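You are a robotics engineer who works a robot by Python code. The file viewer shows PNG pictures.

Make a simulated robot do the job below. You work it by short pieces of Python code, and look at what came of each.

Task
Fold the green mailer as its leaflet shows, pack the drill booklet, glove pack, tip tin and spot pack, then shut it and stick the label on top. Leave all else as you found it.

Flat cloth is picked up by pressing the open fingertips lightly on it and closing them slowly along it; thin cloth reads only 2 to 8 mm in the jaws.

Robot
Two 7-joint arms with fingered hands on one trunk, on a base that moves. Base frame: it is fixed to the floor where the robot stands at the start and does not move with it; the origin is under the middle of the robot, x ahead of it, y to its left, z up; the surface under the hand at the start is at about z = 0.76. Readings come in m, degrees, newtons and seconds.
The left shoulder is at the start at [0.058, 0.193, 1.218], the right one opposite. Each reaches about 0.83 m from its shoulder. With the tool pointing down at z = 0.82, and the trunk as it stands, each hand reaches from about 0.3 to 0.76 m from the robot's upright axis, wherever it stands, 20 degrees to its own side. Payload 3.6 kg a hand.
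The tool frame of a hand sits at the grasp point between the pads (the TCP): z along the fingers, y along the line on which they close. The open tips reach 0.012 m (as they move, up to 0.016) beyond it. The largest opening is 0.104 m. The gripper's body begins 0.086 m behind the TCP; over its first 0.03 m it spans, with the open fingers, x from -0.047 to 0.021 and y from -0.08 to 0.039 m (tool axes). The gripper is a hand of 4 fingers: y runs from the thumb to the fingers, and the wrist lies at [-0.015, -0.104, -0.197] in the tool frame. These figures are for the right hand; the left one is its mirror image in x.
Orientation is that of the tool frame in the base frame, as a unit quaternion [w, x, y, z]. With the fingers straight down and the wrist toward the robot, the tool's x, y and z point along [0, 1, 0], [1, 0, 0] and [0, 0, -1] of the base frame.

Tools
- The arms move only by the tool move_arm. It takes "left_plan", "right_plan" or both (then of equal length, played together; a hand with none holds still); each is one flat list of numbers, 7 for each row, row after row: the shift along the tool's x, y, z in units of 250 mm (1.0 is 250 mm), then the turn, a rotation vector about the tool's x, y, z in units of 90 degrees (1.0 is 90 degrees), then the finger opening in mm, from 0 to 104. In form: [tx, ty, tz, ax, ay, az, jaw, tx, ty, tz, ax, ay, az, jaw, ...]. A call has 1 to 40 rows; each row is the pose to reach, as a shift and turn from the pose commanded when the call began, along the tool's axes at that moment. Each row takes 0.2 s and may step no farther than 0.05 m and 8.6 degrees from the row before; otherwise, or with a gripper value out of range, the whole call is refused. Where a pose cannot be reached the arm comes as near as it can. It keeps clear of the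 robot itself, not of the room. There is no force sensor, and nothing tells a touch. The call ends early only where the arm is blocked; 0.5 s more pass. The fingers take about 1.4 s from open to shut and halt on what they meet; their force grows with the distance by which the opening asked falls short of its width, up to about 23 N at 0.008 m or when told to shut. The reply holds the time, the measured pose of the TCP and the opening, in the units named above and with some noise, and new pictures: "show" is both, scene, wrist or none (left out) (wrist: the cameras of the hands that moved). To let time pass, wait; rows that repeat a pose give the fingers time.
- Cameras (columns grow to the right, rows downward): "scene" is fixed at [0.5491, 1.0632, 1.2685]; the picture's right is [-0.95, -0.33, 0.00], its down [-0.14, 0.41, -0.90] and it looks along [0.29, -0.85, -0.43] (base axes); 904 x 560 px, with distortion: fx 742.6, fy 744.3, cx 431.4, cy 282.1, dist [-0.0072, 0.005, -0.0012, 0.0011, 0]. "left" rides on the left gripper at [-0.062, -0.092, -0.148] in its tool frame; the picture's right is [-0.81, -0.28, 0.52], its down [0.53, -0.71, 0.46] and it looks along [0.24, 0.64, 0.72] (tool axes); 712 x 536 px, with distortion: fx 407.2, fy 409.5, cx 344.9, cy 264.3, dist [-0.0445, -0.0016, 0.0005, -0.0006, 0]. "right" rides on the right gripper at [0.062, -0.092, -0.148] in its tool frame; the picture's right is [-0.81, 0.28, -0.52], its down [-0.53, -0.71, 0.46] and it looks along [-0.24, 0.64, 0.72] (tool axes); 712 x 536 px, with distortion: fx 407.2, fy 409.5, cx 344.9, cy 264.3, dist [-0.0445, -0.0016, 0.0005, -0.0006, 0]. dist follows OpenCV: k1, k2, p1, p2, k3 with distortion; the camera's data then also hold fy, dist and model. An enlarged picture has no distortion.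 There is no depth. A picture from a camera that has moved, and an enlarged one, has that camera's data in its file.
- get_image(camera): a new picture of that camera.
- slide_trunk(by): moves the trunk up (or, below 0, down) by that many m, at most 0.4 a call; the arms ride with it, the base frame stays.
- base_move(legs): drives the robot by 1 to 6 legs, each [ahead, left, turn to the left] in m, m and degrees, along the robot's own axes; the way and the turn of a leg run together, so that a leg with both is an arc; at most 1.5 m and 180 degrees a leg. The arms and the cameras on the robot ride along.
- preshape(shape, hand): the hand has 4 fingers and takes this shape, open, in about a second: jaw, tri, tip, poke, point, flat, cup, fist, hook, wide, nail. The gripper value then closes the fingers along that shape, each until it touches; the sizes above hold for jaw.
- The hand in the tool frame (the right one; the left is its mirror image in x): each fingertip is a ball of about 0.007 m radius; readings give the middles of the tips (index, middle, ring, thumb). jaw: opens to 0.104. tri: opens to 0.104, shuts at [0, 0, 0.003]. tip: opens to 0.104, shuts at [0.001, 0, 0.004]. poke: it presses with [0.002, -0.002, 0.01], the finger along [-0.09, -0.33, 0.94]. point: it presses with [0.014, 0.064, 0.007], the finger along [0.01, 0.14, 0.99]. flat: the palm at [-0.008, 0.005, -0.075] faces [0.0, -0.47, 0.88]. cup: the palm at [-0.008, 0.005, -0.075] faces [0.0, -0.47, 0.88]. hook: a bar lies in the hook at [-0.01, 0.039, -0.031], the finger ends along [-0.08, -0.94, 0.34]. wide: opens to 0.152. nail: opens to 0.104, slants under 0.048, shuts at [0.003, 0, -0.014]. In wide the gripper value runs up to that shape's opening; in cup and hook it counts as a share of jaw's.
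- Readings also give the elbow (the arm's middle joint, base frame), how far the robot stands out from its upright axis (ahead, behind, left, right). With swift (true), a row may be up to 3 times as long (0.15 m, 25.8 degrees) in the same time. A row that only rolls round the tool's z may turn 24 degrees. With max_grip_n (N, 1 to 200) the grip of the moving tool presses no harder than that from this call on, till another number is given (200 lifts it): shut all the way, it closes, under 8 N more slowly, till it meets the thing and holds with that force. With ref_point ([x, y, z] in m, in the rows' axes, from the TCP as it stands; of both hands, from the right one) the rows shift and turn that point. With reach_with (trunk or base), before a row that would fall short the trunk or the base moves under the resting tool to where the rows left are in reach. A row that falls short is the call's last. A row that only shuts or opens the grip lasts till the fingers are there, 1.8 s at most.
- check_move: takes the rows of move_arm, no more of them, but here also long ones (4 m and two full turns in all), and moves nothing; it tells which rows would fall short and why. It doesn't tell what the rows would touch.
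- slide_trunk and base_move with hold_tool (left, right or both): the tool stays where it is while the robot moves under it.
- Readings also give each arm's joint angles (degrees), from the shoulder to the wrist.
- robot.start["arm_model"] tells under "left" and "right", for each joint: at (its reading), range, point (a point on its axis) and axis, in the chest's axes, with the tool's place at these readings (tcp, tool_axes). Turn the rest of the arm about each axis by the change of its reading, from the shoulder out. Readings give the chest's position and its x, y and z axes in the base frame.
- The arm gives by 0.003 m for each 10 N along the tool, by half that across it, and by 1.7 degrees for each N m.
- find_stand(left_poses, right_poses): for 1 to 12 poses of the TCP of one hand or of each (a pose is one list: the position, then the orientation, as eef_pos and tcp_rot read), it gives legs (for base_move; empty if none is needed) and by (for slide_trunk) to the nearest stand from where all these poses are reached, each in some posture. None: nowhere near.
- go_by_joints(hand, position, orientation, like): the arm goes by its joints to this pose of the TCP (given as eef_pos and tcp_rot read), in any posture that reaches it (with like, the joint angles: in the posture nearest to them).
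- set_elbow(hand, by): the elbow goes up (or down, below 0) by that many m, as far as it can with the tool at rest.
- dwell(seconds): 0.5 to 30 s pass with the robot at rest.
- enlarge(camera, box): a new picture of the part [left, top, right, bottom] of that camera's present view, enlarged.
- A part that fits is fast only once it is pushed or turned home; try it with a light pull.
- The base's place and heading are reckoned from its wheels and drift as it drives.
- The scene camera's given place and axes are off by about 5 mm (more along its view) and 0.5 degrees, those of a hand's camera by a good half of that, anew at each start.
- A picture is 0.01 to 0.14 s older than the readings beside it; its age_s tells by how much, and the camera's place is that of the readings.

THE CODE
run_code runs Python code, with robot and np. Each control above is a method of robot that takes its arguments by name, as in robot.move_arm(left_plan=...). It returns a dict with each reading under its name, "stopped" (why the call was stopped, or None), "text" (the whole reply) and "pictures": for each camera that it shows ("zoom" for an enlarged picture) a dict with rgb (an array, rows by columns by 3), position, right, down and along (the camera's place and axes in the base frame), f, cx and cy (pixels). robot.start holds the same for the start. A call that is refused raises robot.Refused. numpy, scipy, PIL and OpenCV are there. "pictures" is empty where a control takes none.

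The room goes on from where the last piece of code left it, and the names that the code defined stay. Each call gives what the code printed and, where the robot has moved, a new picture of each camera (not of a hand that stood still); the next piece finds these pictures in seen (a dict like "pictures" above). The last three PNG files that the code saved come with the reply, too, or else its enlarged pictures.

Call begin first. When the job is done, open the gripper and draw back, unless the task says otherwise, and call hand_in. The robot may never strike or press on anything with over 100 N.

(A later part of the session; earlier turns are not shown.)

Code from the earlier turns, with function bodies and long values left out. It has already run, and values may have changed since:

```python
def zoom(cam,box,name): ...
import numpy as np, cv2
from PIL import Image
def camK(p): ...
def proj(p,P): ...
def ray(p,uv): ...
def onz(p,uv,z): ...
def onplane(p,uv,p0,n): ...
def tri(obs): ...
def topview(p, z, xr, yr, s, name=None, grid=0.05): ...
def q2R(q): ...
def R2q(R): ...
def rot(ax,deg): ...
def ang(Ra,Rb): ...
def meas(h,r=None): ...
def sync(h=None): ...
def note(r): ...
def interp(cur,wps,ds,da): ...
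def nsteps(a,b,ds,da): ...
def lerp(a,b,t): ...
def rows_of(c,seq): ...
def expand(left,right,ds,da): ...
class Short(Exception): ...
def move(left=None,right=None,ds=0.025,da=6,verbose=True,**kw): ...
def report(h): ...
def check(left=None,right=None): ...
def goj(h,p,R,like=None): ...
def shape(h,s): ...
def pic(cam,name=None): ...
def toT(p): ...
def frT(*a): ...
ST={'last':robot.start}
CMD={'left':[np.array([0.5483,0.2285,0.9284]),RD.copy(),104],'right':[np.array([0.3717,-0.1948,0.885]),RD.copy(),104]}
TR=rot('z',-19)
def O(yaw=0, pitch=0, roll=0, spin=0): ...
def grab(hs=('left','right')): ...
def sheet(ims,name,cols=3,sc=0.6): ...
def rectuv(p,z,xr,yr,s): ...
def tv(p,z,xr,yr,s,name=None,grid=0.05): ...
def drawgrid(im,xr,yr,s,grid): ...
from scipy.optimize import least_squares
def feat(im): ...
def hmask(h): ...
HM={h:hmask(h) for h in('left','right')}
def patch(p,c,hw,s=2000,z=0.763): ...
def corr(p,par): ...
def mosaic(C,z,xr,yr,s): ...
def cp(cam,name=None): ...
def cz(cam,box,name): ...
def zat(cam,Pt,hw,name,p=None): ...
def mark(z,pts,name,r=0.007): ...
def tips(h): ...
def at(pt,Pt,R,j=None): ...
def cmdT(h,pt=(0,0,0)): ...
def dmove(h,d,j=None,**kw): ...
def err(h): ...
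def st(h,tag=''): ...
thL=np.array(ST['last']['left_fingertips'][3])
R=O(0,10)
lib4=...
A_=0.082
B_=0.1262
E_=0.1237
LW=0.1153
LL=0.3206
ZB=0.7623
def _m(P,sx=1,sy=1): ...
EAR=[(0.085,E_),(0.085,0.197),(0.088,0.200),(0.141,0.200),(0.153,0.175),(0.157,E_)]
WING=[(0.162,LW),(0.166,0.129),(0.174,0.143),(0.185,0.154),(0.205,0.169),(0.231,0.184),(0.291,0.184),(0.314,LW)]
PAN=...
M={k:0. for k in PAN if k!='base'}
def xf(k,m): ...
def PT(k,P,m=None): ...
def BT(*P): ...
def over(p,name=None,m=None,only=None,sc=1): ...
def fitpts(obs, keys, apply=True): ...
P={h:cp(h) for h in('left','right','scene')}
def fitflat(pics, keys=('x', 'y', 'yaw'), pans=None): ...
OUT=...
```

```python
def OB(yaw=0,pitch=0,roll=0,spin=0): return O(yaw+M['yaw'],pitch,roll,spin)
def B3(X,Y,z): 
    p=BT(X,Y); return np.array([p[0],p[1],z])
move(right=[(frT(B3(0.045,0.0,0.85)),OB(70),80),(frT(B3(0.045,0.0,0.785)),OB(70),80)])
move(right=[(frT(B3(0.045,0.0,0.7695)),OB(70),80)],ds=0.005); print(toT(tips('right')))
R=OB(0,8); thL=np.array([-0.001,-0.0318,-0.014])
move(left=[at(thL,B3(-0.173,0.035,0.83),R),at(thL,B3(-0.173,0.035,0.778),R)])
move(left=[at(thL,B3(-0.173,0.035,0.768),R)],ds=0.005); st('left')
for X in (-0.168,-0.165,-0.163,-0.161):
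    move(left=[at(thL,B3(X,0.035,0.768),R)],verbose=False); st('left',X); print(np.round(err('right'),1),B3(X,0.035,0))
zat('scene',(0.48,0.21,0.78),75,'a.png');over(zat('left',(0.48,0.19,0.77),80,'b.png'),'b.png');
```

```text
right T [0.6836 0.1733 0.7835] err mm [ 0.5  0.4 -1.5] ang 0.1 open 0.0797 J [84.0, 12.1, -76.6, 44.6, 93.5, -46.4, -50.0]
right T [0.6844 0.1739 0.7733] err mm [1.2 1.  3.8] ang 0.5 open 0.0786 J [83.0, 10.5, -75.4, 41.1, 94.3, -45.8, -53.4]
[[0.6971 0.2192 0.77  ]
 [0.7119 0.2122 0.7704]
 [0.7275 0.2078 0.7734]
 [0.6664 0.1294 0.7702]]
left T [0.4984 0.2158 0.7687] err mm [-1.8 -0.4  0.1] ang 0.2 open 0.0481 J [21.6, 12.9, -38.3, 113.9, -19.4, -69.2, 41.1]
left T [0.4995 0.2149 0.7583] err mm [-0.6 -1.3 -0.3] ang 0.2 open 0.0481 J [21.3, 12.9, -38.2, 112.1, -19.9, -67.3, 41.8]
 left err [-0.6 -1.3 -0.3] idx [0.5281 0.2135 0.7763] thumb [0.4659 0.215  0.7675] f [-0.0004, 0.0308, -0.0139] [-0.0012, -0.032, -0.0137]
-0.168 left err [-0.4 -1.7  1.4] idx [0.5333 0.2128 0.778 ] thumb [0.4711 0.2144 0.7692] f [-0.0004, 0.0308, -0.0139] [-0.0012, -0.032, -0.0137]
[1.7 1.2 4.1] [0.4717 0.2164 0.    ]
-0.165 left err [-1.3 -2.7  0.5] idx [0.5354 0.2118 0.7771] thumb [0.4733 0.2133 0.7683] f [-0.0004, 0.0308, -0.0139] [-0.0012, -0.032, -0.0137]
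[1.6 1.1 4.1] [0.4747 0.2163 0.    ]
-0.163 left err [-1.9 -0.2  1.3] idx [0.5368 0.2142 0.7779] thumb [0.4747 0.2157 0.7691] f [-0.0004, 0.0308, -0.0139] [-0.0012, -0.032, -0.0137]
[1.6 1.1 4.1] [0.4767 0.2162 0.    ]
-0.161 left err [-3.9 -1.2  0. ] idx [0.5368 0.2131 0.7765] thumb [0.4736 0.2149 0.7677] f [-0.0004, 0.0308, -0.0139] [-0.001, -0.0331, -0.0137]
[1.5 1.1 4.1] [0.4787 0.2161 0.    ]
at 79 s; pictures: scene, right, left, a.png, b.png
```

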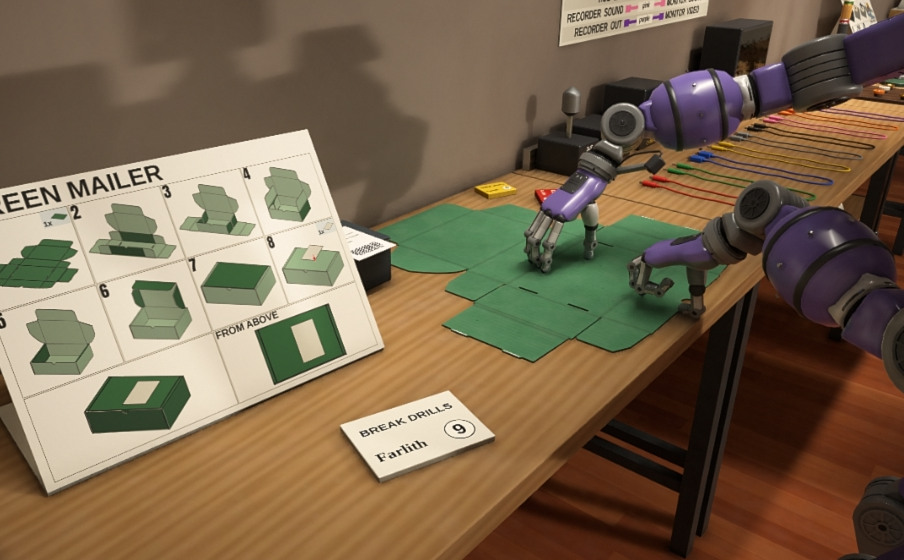

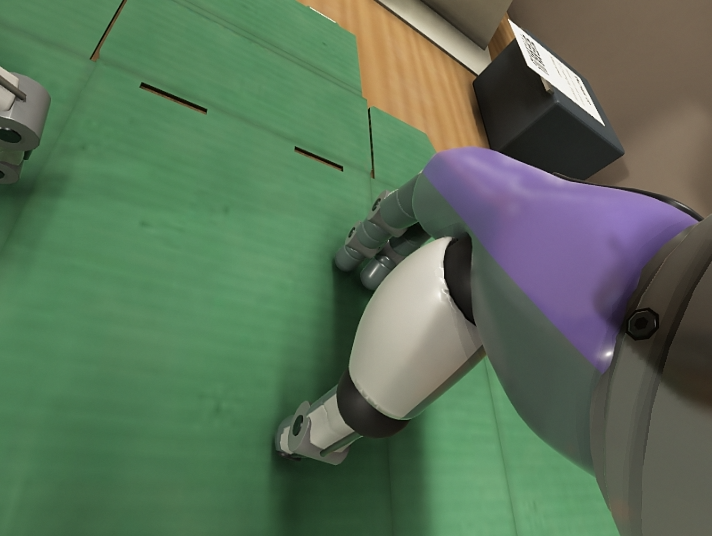

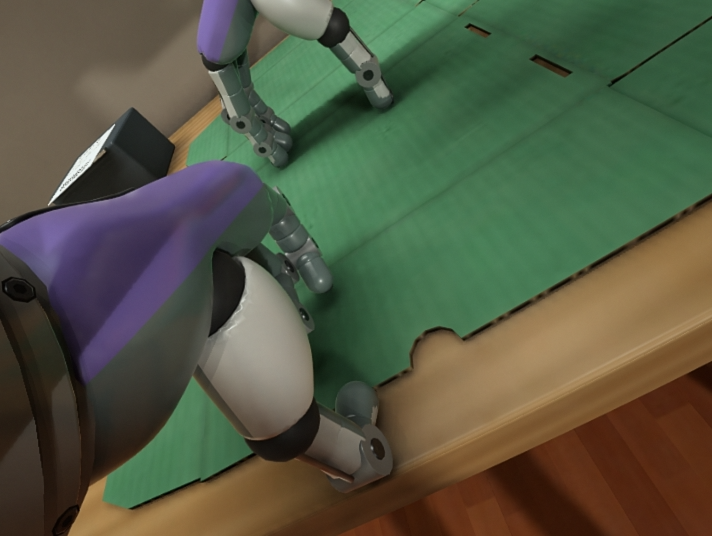

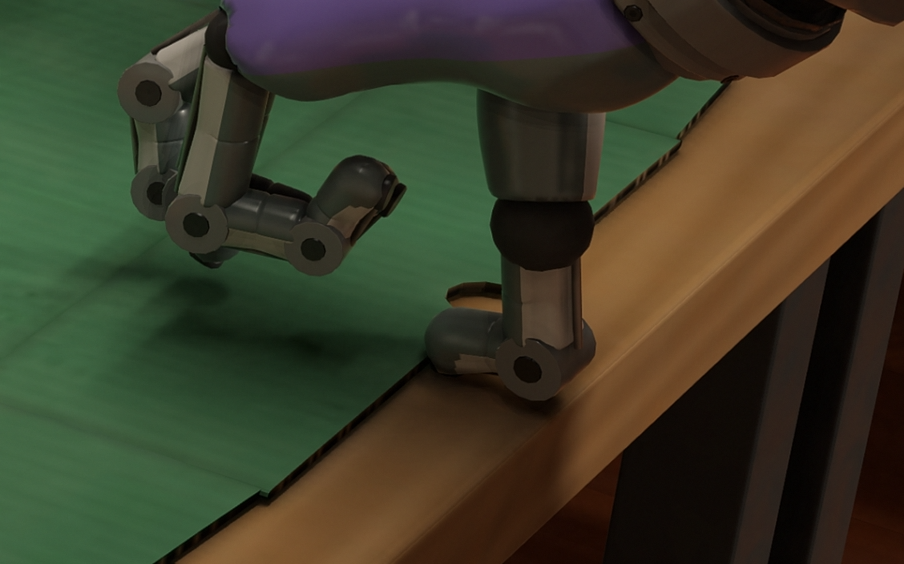

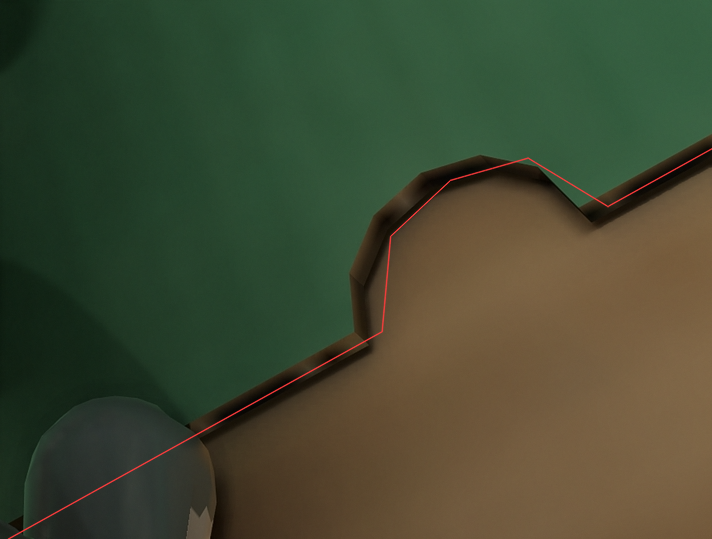

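```python
ims=[]
for X,z in ((-0.160,0.770),(-0.160,0.772),(-0.160,0.774),(-0.1595,0.777)):
    move(left=[at(thL,B3(X,0.035,z),R)],verbose=False); st('left',z); print(np.round(err('right'),1))
    ims.append(over(zat('left',(0.48,0.19,0.77),80,'b.png'),only=['F']))
sheet(ims,'b.png',2,0.7)
zat('scene',(0.48,0.21,0.78),75,'a.png');
```

```text
0.77 left err [-3.4 -0.7 -0.2] idx [0.5384 0.2134 0.7783] thumb [0.4758 0.2154 0.7687] f [-0.0004, 0.0308, -0.0139] [-0.001, -0.0325, -0.0128]
[1.6 0.8 4. ]
0.772 left err [-4.4 -1.   0.3] idx [0.5374 0.2132 0.7808] thumb [0.4765 0.2152 0.7729] f [-0.0004, 0.0308, -0.0139] [-0.0009, -0.0306, -0.0143]
[2.3 1.8 5. ]
0.774 left err [-3.1 -0.2 -0.9] idx [0.5386 0.214  0.7816] thumb [0.4778 0.2158 0.7737] f [-0.0004, 0.0308, -0.0139] [-0.0009, -0.0306, -0.0143]
[2.4 2.  5. ]
0.777 left err [-1.5 -0.6  1.2] idx [0.5407 0.2136 0.7868] thumb [0.4807 0.2155 0.7797] f [-0.0004, 0.0308, -0.0139] [-0.0008, -0.0297, -0.0151]
[2.5 2.2 5. ]
at 82 s; pictures: scene, left, b.png, a.png
```

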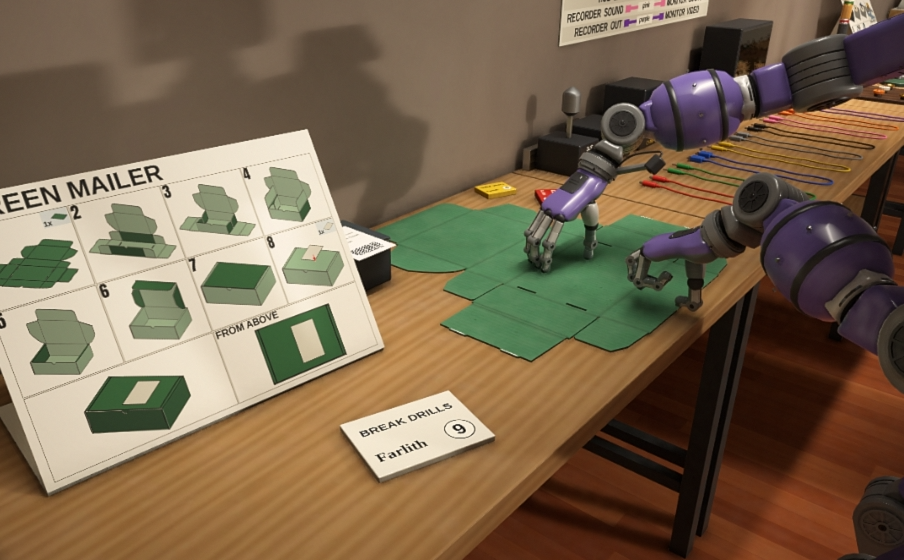

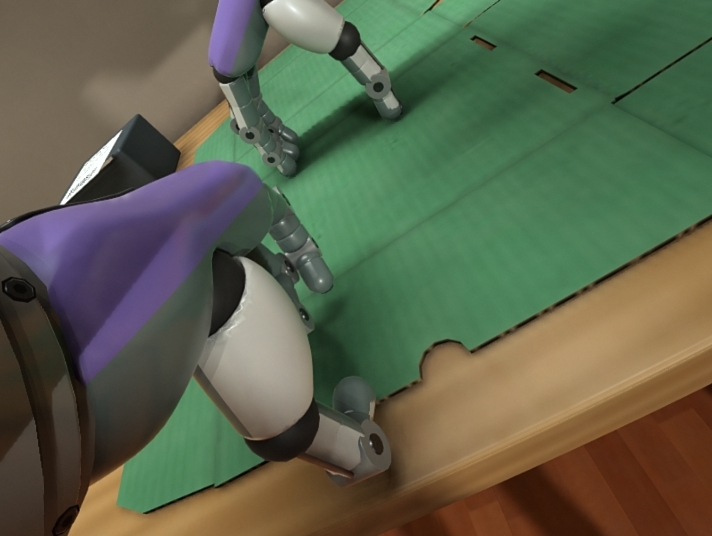

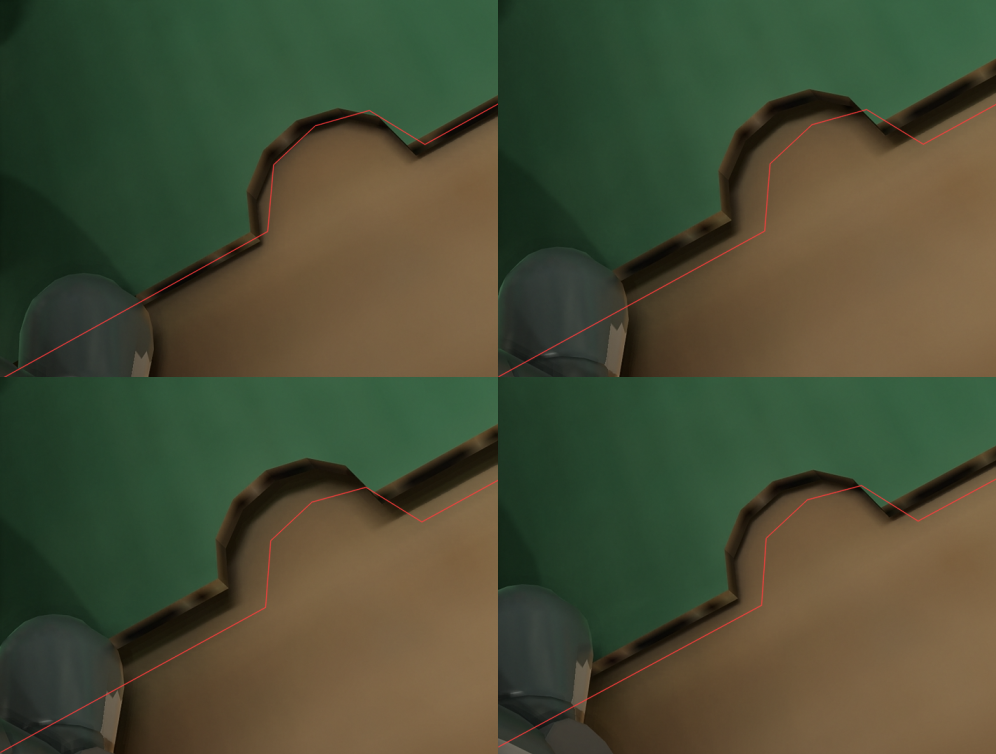

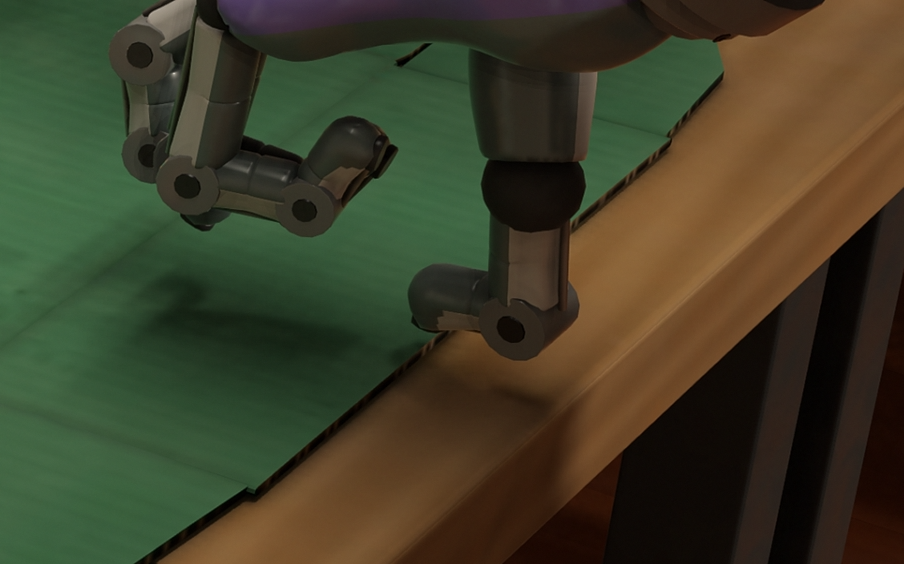

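```python
M['x']+=0.003
nailL=thL+np.array([0,0.006,0.006])
move(left=[at(thL,B3(-0.172,0.035,0.779),R),at(thL,B3(-0.172,0.035,0.768),R)],ds=0.005,verbose=False)
move(left=[at(thL,B3(-0.160,0.035,0.768),R)],ds=0.003,verbose=False); st('left')
n0=cmdT('left',nailL); print(n0)
ims=[]
ex=rot('z',M['yaw'])@np.array([1,0,0.])
for dX,dz,pt in ((0.002,0.003,11),(0.003,0.007,18),(0.004,0.012,26),(0.006,0.018,32)):
    move(left=[at(nailL,n0+ex*dX+[0,0,dz],OB(0,pt))],verbose=False,da=4); st('left',dz); print(np.round(err('right'),1))
    ims.append(over(zat('left',(0.485,0.20,0.77),110,'b.png'),only=['F']))
sheet(ims,'b.png',2,0.7)
zat('scene',(0.48,0.21,0.78),75,'a.png');
```

```text
left err [-3.5 -1.1 -0.4] idx [0.5413 0.213  0.776 ] thumb [0.4779 0.2153 0.7676] f [-0.0004, 0.0308, -0.0139] [-0.0007, -0.0332, -0.0139]
[0.4895 0.2158 0.7629]
0.003 left err [-3.1 -1.4 -0.3] idx [0.5429 0.2126 0.782 ] thumb [0.48   0.215  0.7702] f [-0.0004, 0.0308, -0.0139] [-0.0007, -0.0332, -0.0139]
[2.6 1.8 4.9]
0.007 left err [-3.8 -0.7 -0.5] idx [0.5407 0.2135 0.7925] thumb [0.4823 0.2157 0.7741] f [-0.0004, 0.0308, -0.0139] [-0.0006, -0.0305, -0.0144]
[2.5 2.  4.9]
0.012 left err [-1.4 -0.7  0.7] idx [0.5405 0.2135 0.8056] thumb [0.4851 0.2156 0.7794] f [-0.0004, 0.0308, -0.0139] [-0.0006, -0.0305, -0.0144]
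[2.8 2.1 4.8]
0.018 left err [-2.5 -1.3  0.3] idx [0.5379 0.2131 0.8162] thumb [0.4841 0.214  0.7828] f [-0.0004, 0.0308, -0.0139] [-0.0016, -0.0325, -0.014]
[2.8 2.1 4.8]
at 87 s; pictures: scene, left, b.png, a.png
```

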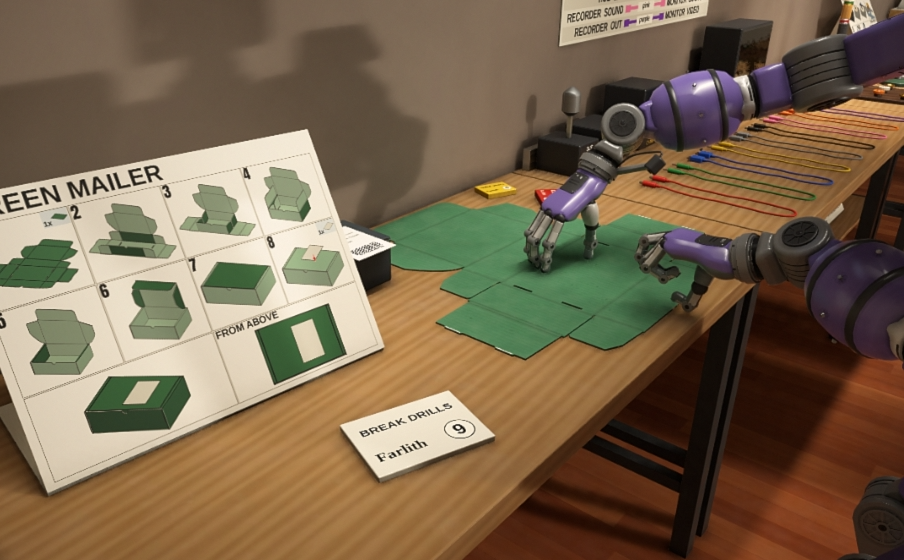

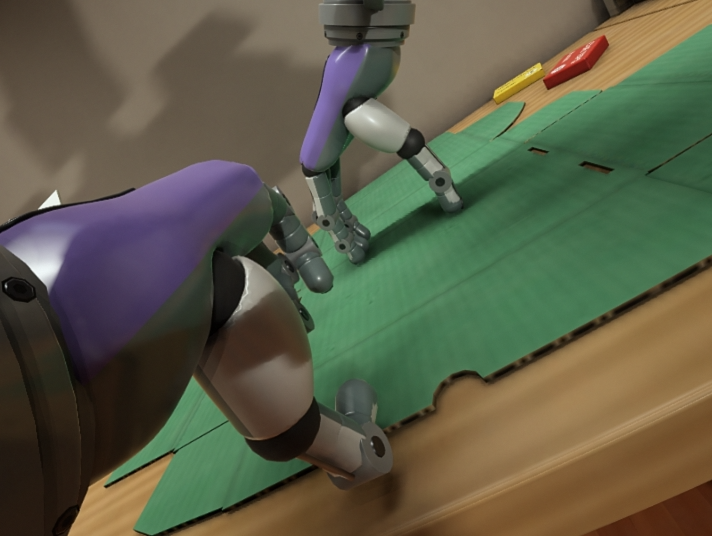

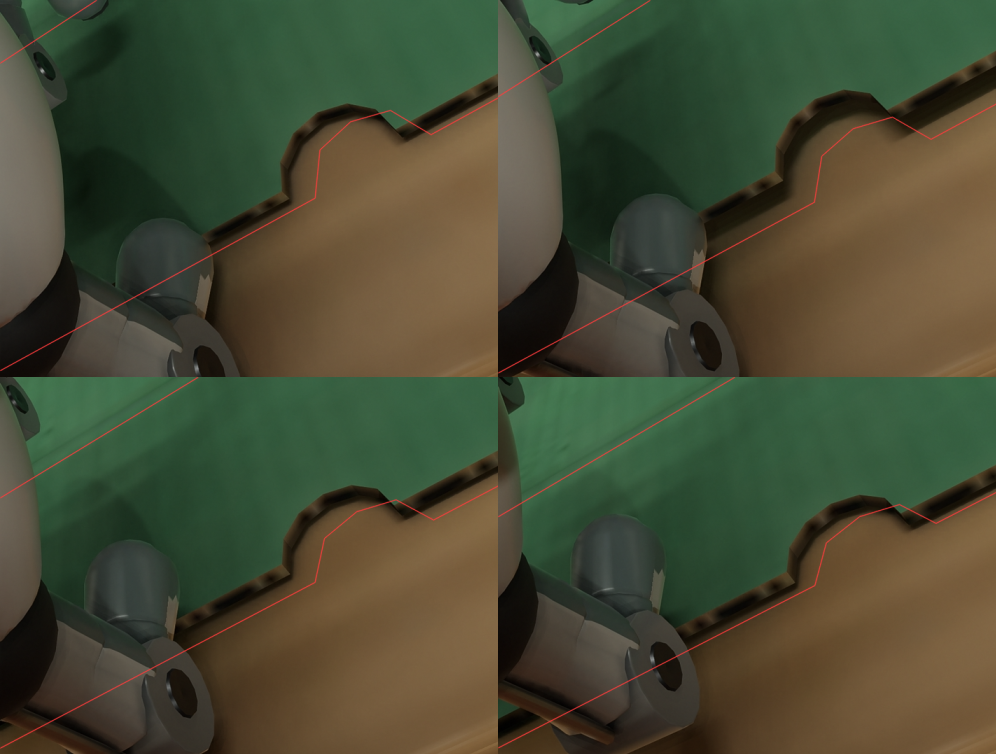

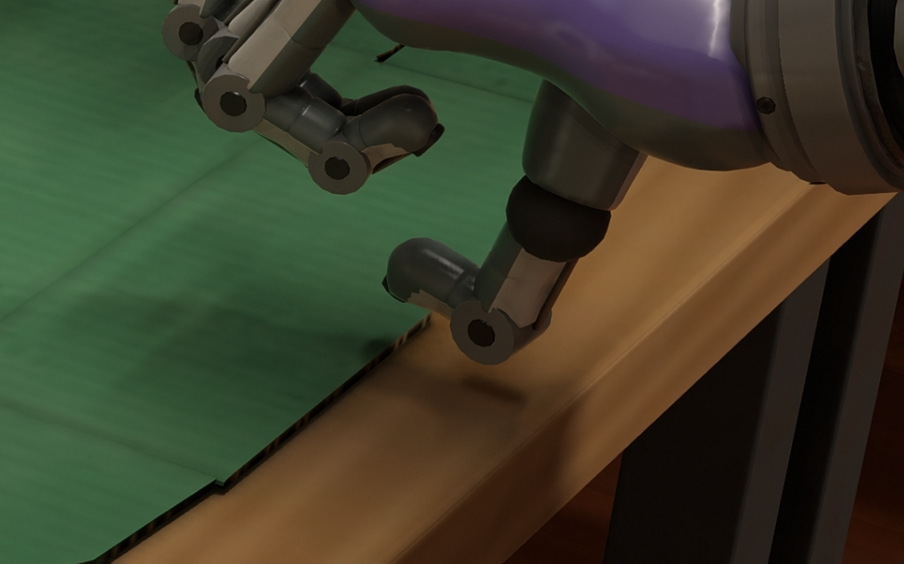

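```python
move(left=[(frT(0.50,0.25,0.85),O(0,20),None),(frT(0.46,0.40,0.90),O(0,10),None)])
dmove('right',(0,0,0.0025))
dmove('right',(-0.065,0,0),ds=0.006)
P={h:cp(h) for h in('left','right','scene')}
M['x']-=0.062
fitflat([P['left'],P['scene']])
over(P['left'],'a.png');over(P['scene'],'c.png');
```

```text
!! SHORT time_s: 89.7
left_eef_pos: [0.5629, 0.1955, 0.8879]
left_tcp_rot: [0.086, 0.81, 0.576, 0.063]
left_opening: 0.048
left_shape: nail
left_fingertips: [[-0.0004, 0.0308, -0.0139], [0.0094, -0.0039, -0.0472], [0.0244, -0.0074, -0.0557], [-0.0016, -0.0325, -0.014]]
left_joint angles: [10.1, 36.5, -14.4, 143.7, 2.4, -75.4, 38.1]
left_elbow: [0.2798, 0.4849, 0.9669]
left hand out of reach, approached as far as the arm can: row 9 (row 9: joint 4 at its end (1 is at the shoulder); short by 0.012 m and 1.0 degrees)
right_eef_pos: [0.7054, -0.0579, 0.7743]
right_tcp_rot: [0.004, 0.354, 0.935, 0.004]
right_opening: 0.0788
right_shape: jaw
right_fingertips: [[0.0058, 0.0462, 0.0042], [-0.0104, 0.0468, 0.0045], [-0.027, 0.0478, 0.0004], [-0.0004, -0.0465, 0.0039]]
right_joint angles: [83.1, 10.6, -75.4, 41.3, 94.2, -45.7, -53.2]
right_elbow: [0.3721, -0.1768, 1.0663]
left joints allow a turn about the tool's z of: [290.0, -90.0]
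trunk travel left (down, up): [-0.447, 0.089]
robot x, y, heading: [0.1358, 0.1404, -19.3]
stands out: [0.665, 0.26, 0.443, 0.295]
chest position: [0.1729, 0.1284, 1.2252]
chest axes: [[0.866, -0.3015, -0.3989], [0.3289, 0.9444, 0.0001], [0.3766, -0.1313, 0.917]]
Traceback (most recent call last):
  File "code22", line 2, in <module>
    move(left=[(frT(0.50,0.25,0.85),O(0,20),None),(frT(0.46,0.40,0.90),O(0,10),None)])
    ~~~~^^^^^^^^^^^^^^^^^^^^^^^^^^^^^^^^^^^^^^^^^^^^^^^^^^^^^^^^^^^^^^^^^^^^^^^^^^^^^^
Short
at 90 s; pictures: scene, left
```

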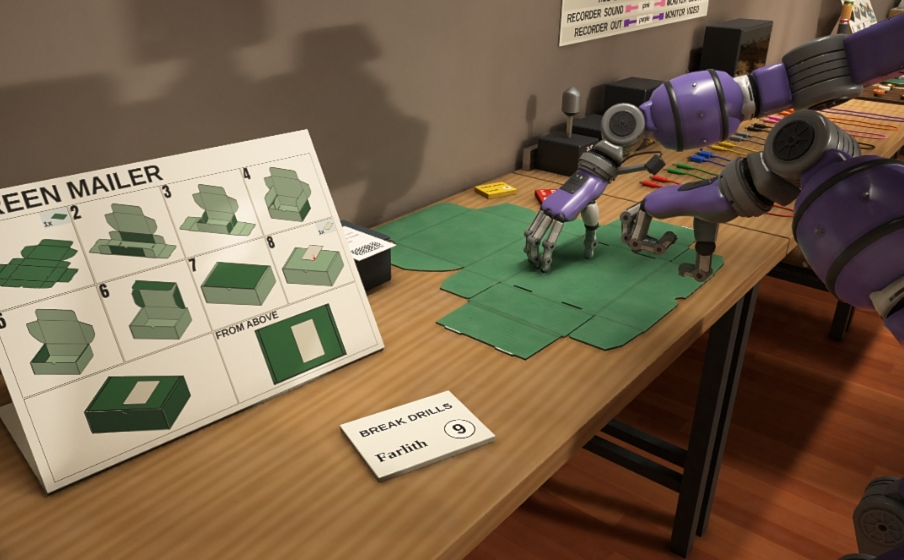

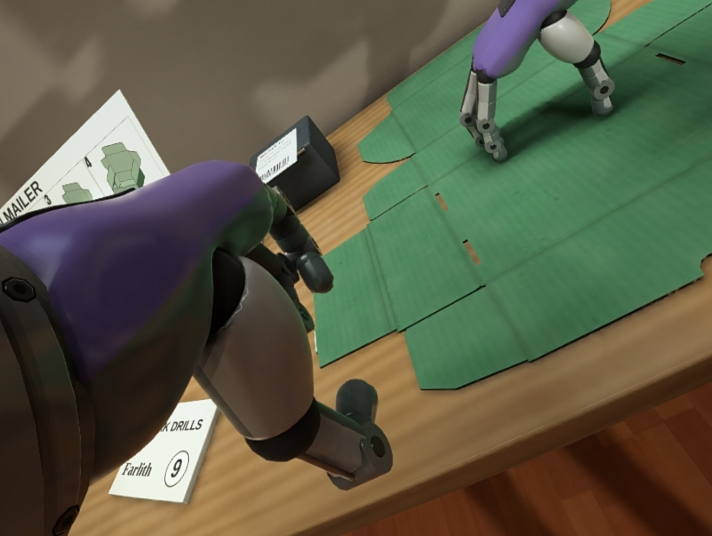

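```python
dmove('right',(0,0,0.0025))
dmove('right',(-0.065,0,0),ds=0.006)
P={h:cp(h) for h in('left','right','scene')}
M['x']-=0.062
fitflat([P['left'],P['scene']])
over(P['left'],'a.png');over(P['scene'],'c.png');
```

```text
right T [0.6855 0.1748 0.7744] err mm [2.4 1.9 2.4] ang 0.6 open 0.079 J [83.1, 10.7, -75.5, 41.7, 94.0, -45.7, -52.8]
right T [0.6192 0.1736 0.7741] err mm [1.1 0.7 2.1] ang 0.6 open 0.0799 J [81.3, 24.0, -83.3, 70.7, 82.0, -39.8, -29.5]
fit 21 rms 0.47 {'x': 0.5855, 'y': 0.181, 'yaw': -4.4435}
at 93 s; pictures: scene, right, a.png, c.png
```

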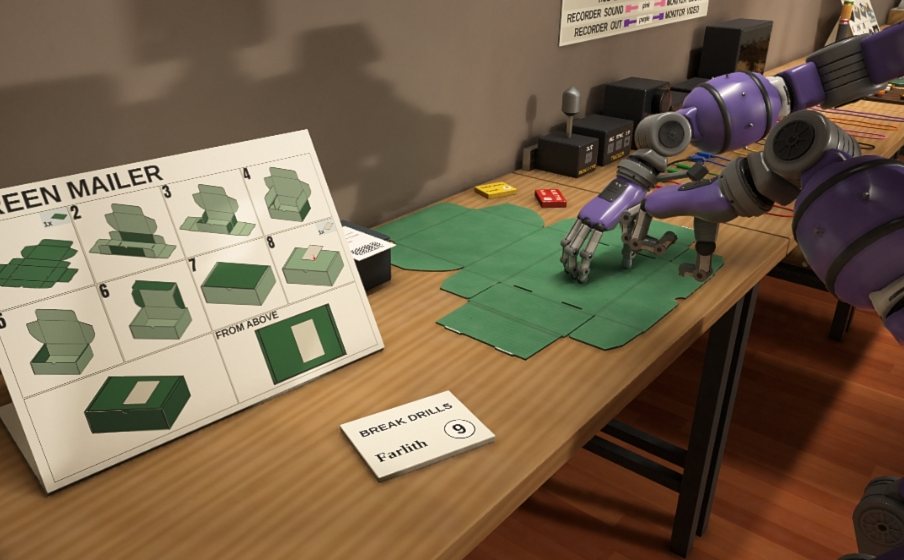

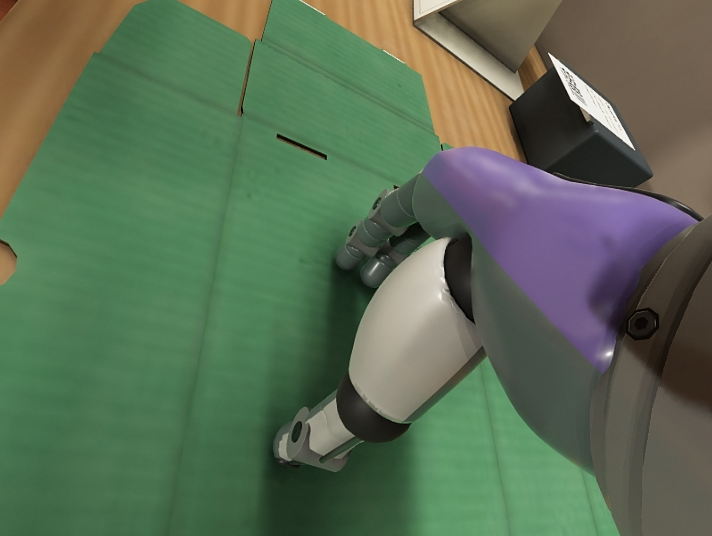

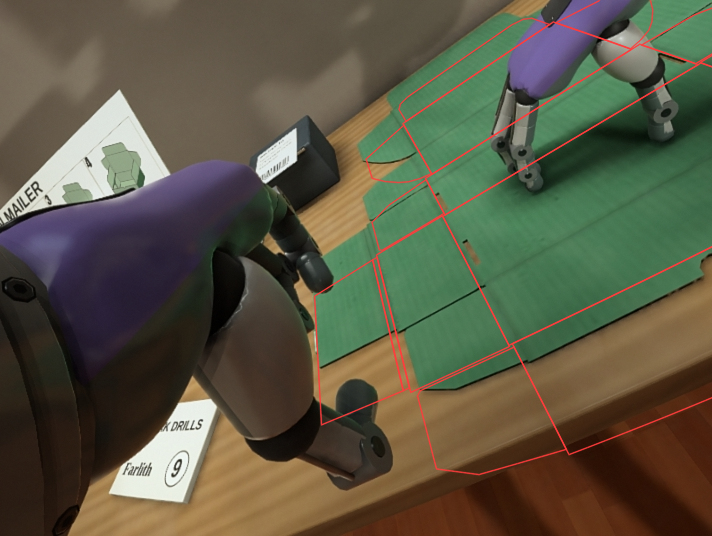

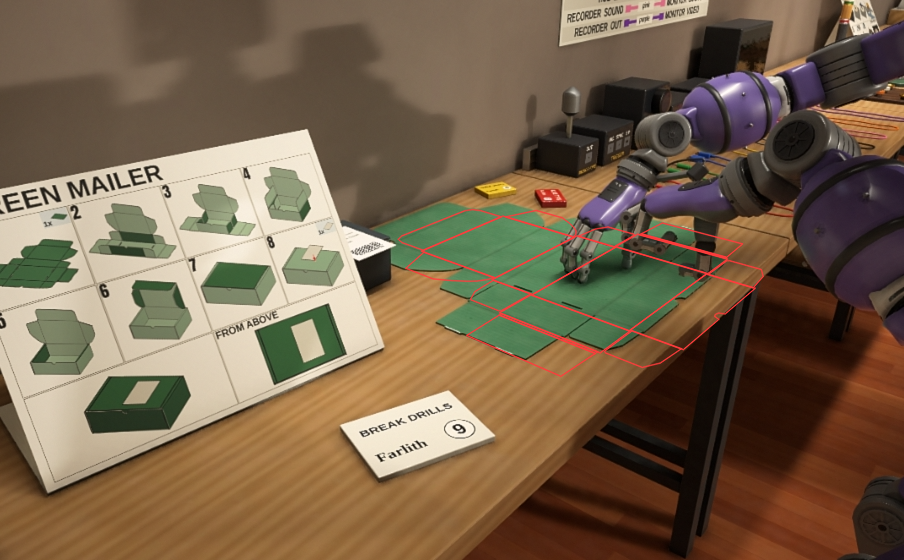

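```python
M.update(x=0.646,y=0.1747,yaw=-2.3)
dmove('right',(0,0,0.07))
move(left=[(frT(0.56,0.42,0.90),O(0,0),None)],right=[(frT(0.56,-0.06,0.90),O(0,0),None)])
P={h:cp(h) for h in('left','right','scene')}
fitflat([P['left'],P['right']])
shape('left','poke');shape('right','poke')
over(P['left'],'a.png');over(P['right'],'b.png'); zat('scene',(0.55,0.42,0.95),110,'c.png');
```

```text
right T [0.6181 0.1746 0.8426] err mm [0.  1.7 0.6] ang 0.2 open 0.0799 J [88.0, 28.2, -83.3, 81.2, 80.7, -45.6, -20.3]
left T [0.5599 0.4188 0.9003] err mm [-0.1 -1.2  0.3] ang 0.4 open 0.048 J [36.0, 38.2, -12.4, 121.7, 27.7, -86.0, 28.4]
right T [ 0.5594 -0.0613  0.9008] err mm [-0.6 -1.3  0.8] ang 0.4 open 0.08 J [77.0, 66.5, -71.6, 121.8, 37.1, -64.2, 63.4]
fit 227 rms 1.04 {'x': 0.6467, 'y': 0.1754, 'yaw': -2.9558}
left poke 0.0 [[-0.0025, 0.0067, 0.0054], [0.0097, -0.0029, -0.0412], [0.0249, -0.0069, -0.051], [-0.0097, 0.0005, -0.0389]] None
right poke 0.0002 [[0.002, 0.0052, 0.0038], [-0.0087, -0.0032, -0.0423], [-0.0248, -0.0068, -0.0523], [0.0093, -0.0001, -0.0396]] None
at 100 s; pictures: scene, right, left, a.png, b.png, c.png
```

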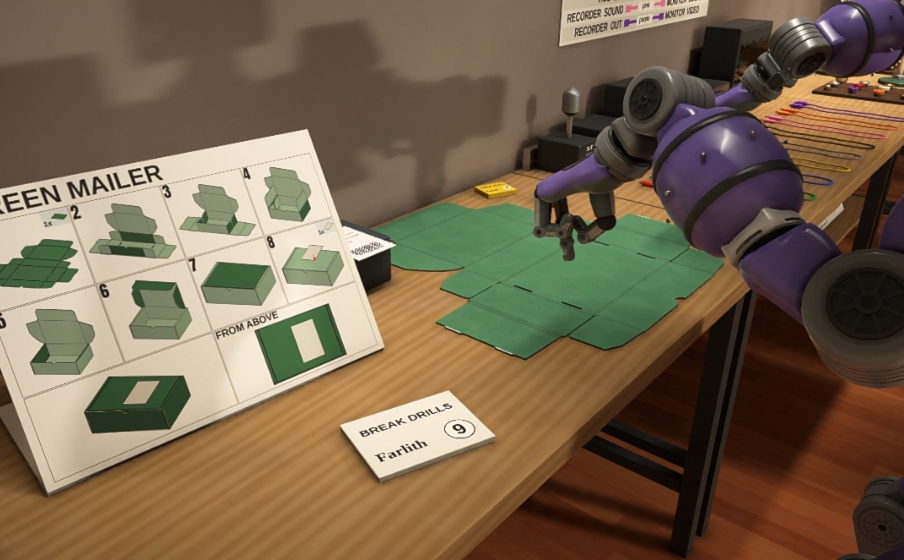

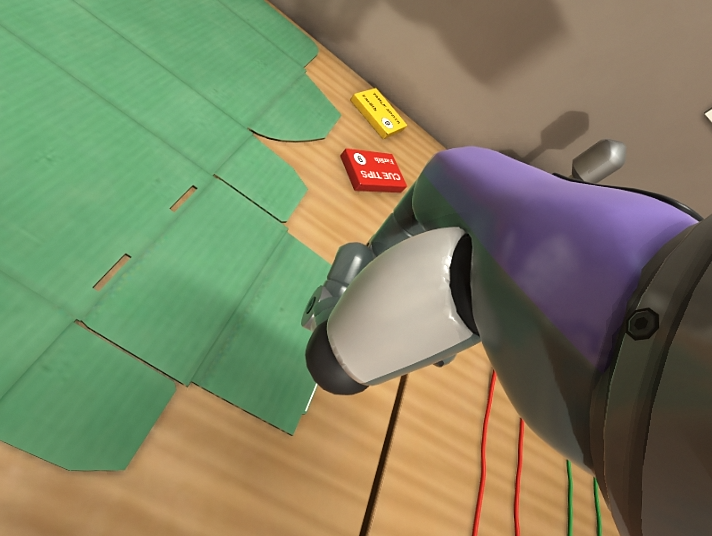

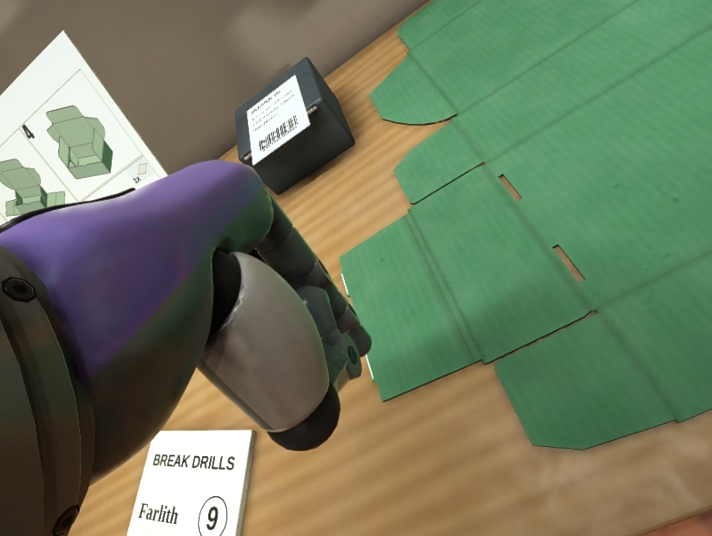

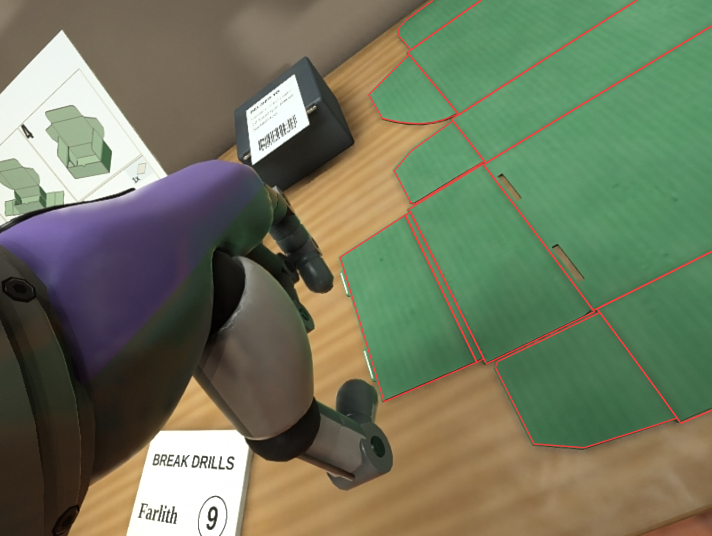

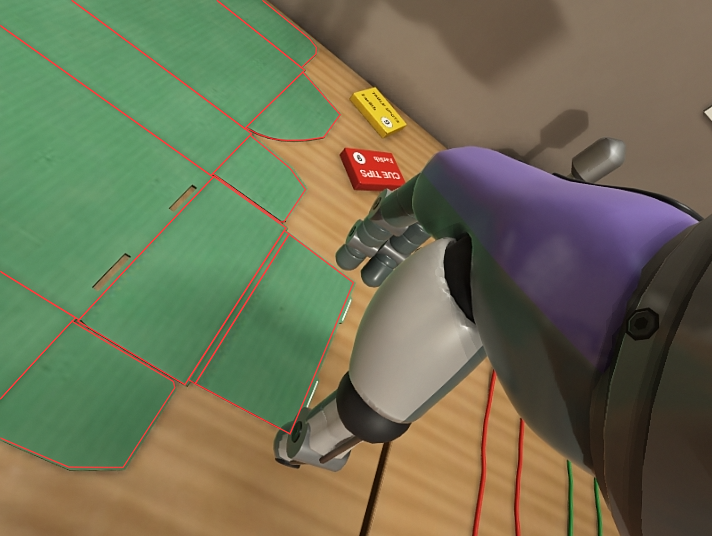

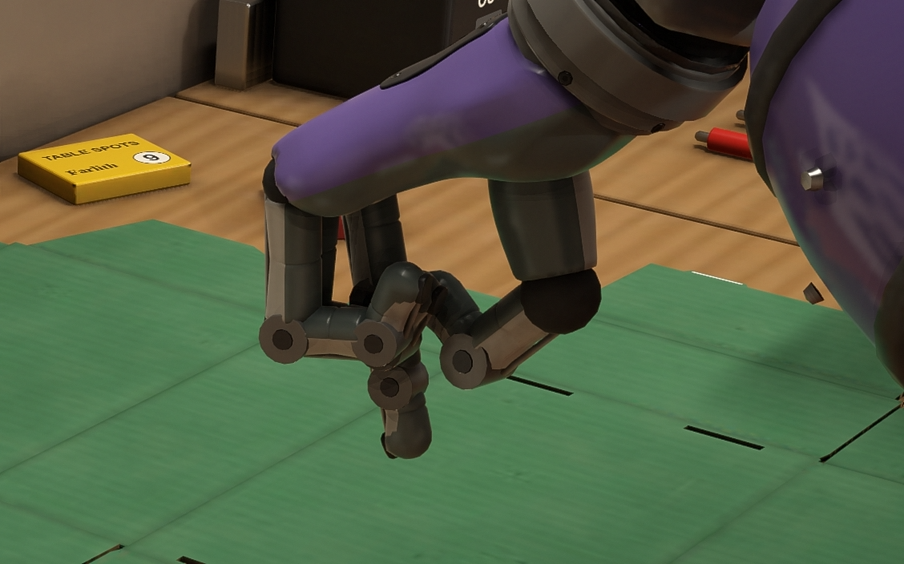

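```python
def tip(h,i=0): return np.array(ST['last'][h+'_fingertips'][i])
pk={h:tip(h) for h in('left','right')}
RL=OB(-10,10);RR=OB(10,10)
def both(X,Y,z,**kw): return move(left=[at(pk['left'],B3(X,Y,z),RL)],right=[at(pk['right'],B3(X,-Y,z),RR)],**kw)
both(0.094,0.248,0.83); both(0.094,0.248,0.778); both(0.094,0.248,0.7685,ds=0.004)
st('left');st('right')
both(0.012,0.248,0.7685,ds=0.005); st('left');st('right')
M['x']-=0.072
P={h:cp(h) for h in('left','right','scene')}
fitflat([P['left'],P['right'],P['scene']])
over(P['left'],'a.png');over(P['scene'],'c.png');
```

```text
left T [0.7525 0.4191 0.832 ] err mm [ 1.  -1.1 -0.7] ang 0.3 open 0.0 J [60.4, 25.6, -22.8, 66.7, 37.6, -49.2, -5.3]
right T [ 0.7242 -0.0796  0.834 ] err mm [1.9 0.2 1.2] ang 0.2 open 0.0002 J [79.9, 47.0, -75.5, 77.4, 39.6, -33.9, 42.1]
left T [0.752  0.42   0.7788] err mm [ 0.5 -0.2 -1.9] ang 0.2 open 0.0 J [59.9, 22.6, -23.6, 56.5, 39.6, -40.3, -11.0]
right T [ 0.7231 -0.0787  0.7807] err mm [ 0.8  1.1 -0.1] ang 0.3 open 0.0002 J [76.3, 42.5, -77.1, 68.4, 36.0, -26.8, 43.7]
left T [0.751  0.42   0.7713] err mm [-0.6 -0.2  0.1] ang 0.2 open 0.0 J [60.0, 22.1, -23.8, 54.5, 40.3, -38.7, -12.3]
right T [ 0.7233 -0.0801  0.7715] err mm [ 1.  -0.3  0.2] ang 0.2 open 0.0002 J [75.5, 41.6, -76.9, 66.7, 35.4, -25.6, 43.7]
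 left err [-0.6 -0.2  0.1] idx [0.7528 0.418  0.7686] thumb [0.7397 0.4166 0.8111] f [-0.0015, 0.0017, 0.003] [-0.0059, -0.0033, -0.041]
 right err [ 1.  -0.3  0.2] idx [ 0.7239 -0.0774  0.7691] thumb [ 0.7119 -0.0754  0.8113] f [0.0026, 0.0005, 0.0025] [0.006, -0.0035, -0.0411]
left T [0.6701 0.4234 0.7715] err mm [ 0.4 -1.   0.3] ang 0.2 open 0.0 J [42.1, 29.7, -19.4, 81.7, 33.6, -44.5, -0.3]
right T [ 0.6412 -0.0754  0.772 ] err mm [0.8 0.2 0.7] ang 0.3 open 0.0002 J [62.3, 52.4, -68.3, 90.0, 18.6, -33.8, 57.1]
 left err [ 0.4 -1.   0.3] idx [0.6723 0.4214 0.768 ] thumb [0.6587 0.4199 0.8113] f [-0.0015, 0.002, 0.0039] [-0.0059, -0.0033, -0.041]
 right err [0.8 0.2 0.7] idx [ 0.6423 -0.0733  0.7691] thumb [ 0.6297 -0.0707  0.8118] f [0.0019, 0.0008, 0.0031] [0.006, -0.0035, -0.0411]
fit 230 rms 0.8 {'x': 0.5841, 'y': 0.1804, 'yaw': -3.2753}
at 108 s; pictures: scene, right, left, a.png, c.png
```

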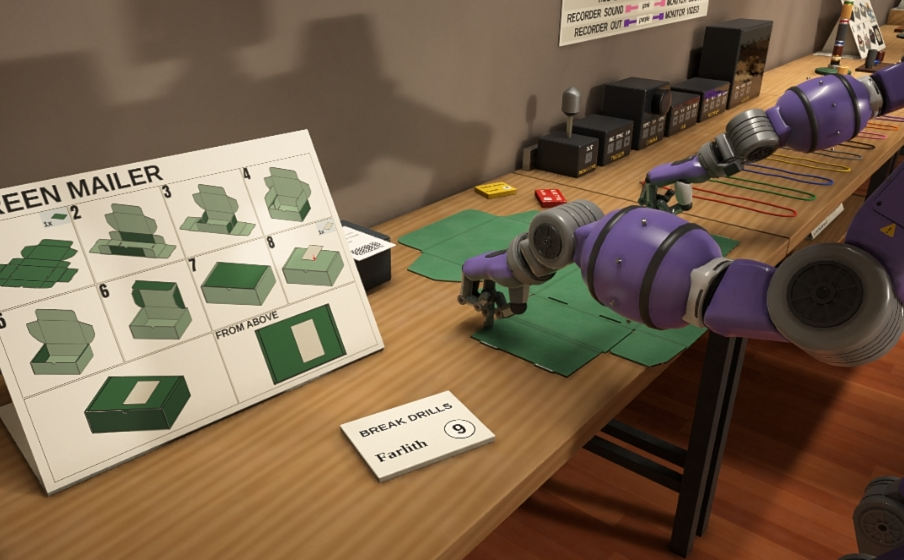

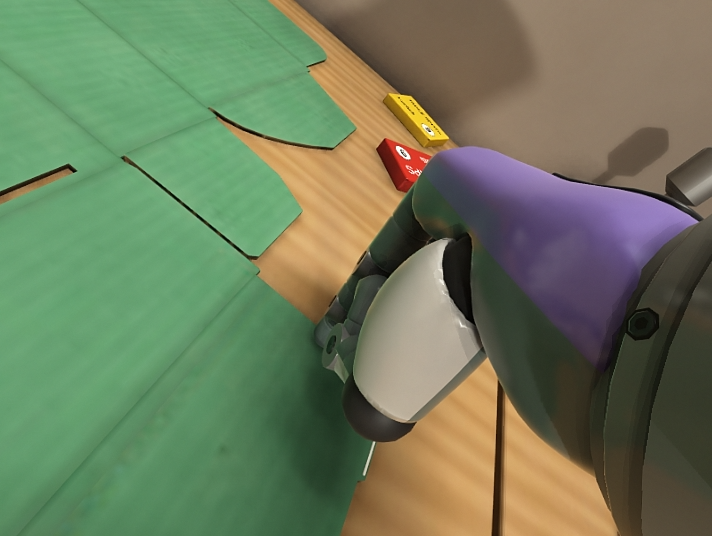

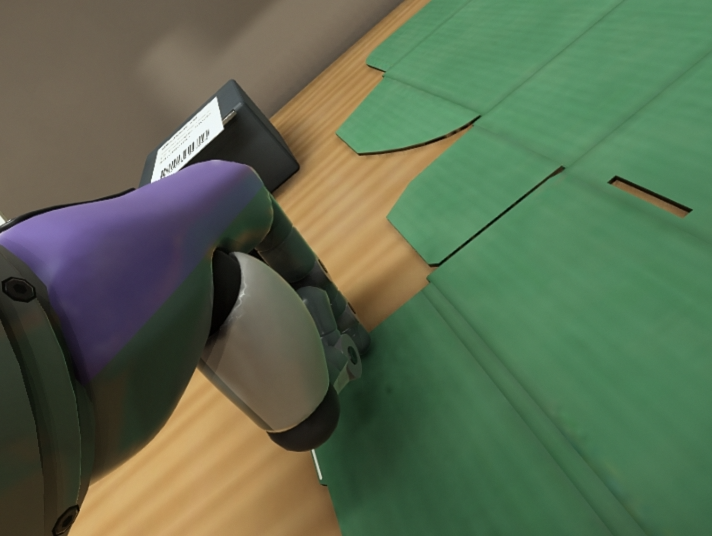

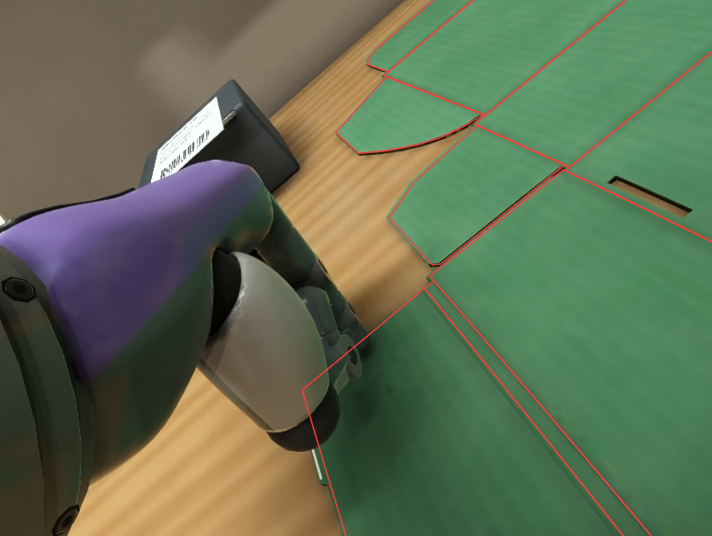

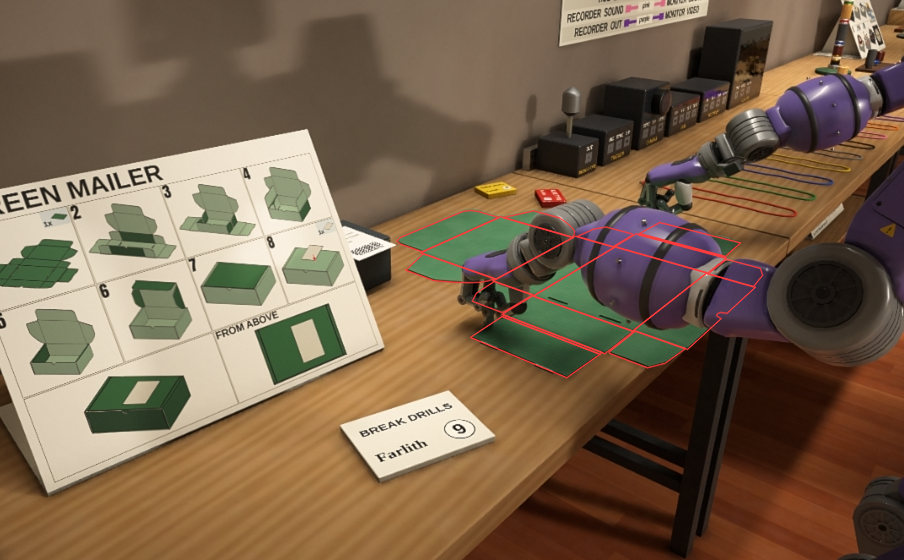

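```python
def dboth(dl,dr,**kw): return move(left=[(CMD['left'][0]+TR@np.array(dl,float),None,None)],right=[(CMD['right'][0]+TR@np.array(dr,float),None,None)],**kw)
dboth((0.008,0,0.003),(0.008,0,0.003),verbose=False); dboth((0,0,0.08),(0,0,0.08),verbose=False)
shape('left','nail');shape('right','jaw')
Rn=OB(0,20)
move(left=[at(thL,B3(-0.19,0.05,0.83),Rn,46)],right=[(frT(B3(0.055,-0.01,0.85)),OB(70),80)])
move(right=[(frT(B3(0.055,-0.01,0.785)),OB(70),80)],verbose=False)
move(right=[(frT(B3(0.055,-0.01,0.7695)),OB(70),80)],ds=0.005)
thL=tip('left',3); print(thL)
move(left=[at(thL,B3(-0.185,0.035,0.747),Rn)])
move(left=[at(thL,B3(-0.152,0.035,0.747),Rn)],ds=0.008); st('left')
zat('scene',(0.45,0.21,0.78),90,'a.png');
```

```text
left nail 0.0929 [[-0.0004, 0.0538, 0.0036], [0.0095, -0.0042, -0.0471], [0.0244, -0.007, -0.056], [-0.0001, -0.0566, 0.002]] None
right jaw 0.0948 [[0.0046, 0.054, 0.004], [-0.0105, 0.052, 0.0042], [-0.0273, 0.054, 0.0018], [0.0001, -0.0575, 0.0017]] None
left T [0.4317 0.2401 0.8296] err mm [-0.2 -0.1  1.9] ang 0.5 open 0.0435 J [-1.6, 12.4, -32.4, 133.9, -33.9, -57.2, 35.5]
right T [0.6385 0.1687 0.8511] err mm [0.  1.4 1.1] ang 0.3 open 0.0815 J [90.4, 26.8, -84.2, 76.4, 84.9, -45.8, -23.5]
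right T [0.6397 0.1687 0.775 ] err mm [1.3 1.4 5.5] ang 0.6 open 0.0808 J [82.7, 21.9, -83.9, 64.3, 87.5, -39.5, -35.1]
[-0.0006 -0.0296 -0.0145]
left T [0.434  0.2228 0.7473] err mm [-0.2 -1.8  3.8] ang 0.5 open 0.0447 J [-0.7, 11.2, -33.5, 116.4, -43.6, -44.7, 49.1]
left T [0.4669 0.22   0.7484] err mm [-0.2 -2.8  4.9] ang 0.4 open 0.0444 J [6.9, 13.0, -36.0, 113.0, -40.1, -47.9, 50.6]
 left err [-0.2 -2.8  4.9] idx [0.4893 0.218  0.7714] thumb [0.4341 0.2212 0.7517] f [-0.0009, 0.0291, -0.0138] [-0.0006, -0.0296, -0.0145]
at 120 s; pictures: scene, right, left, a.png
```

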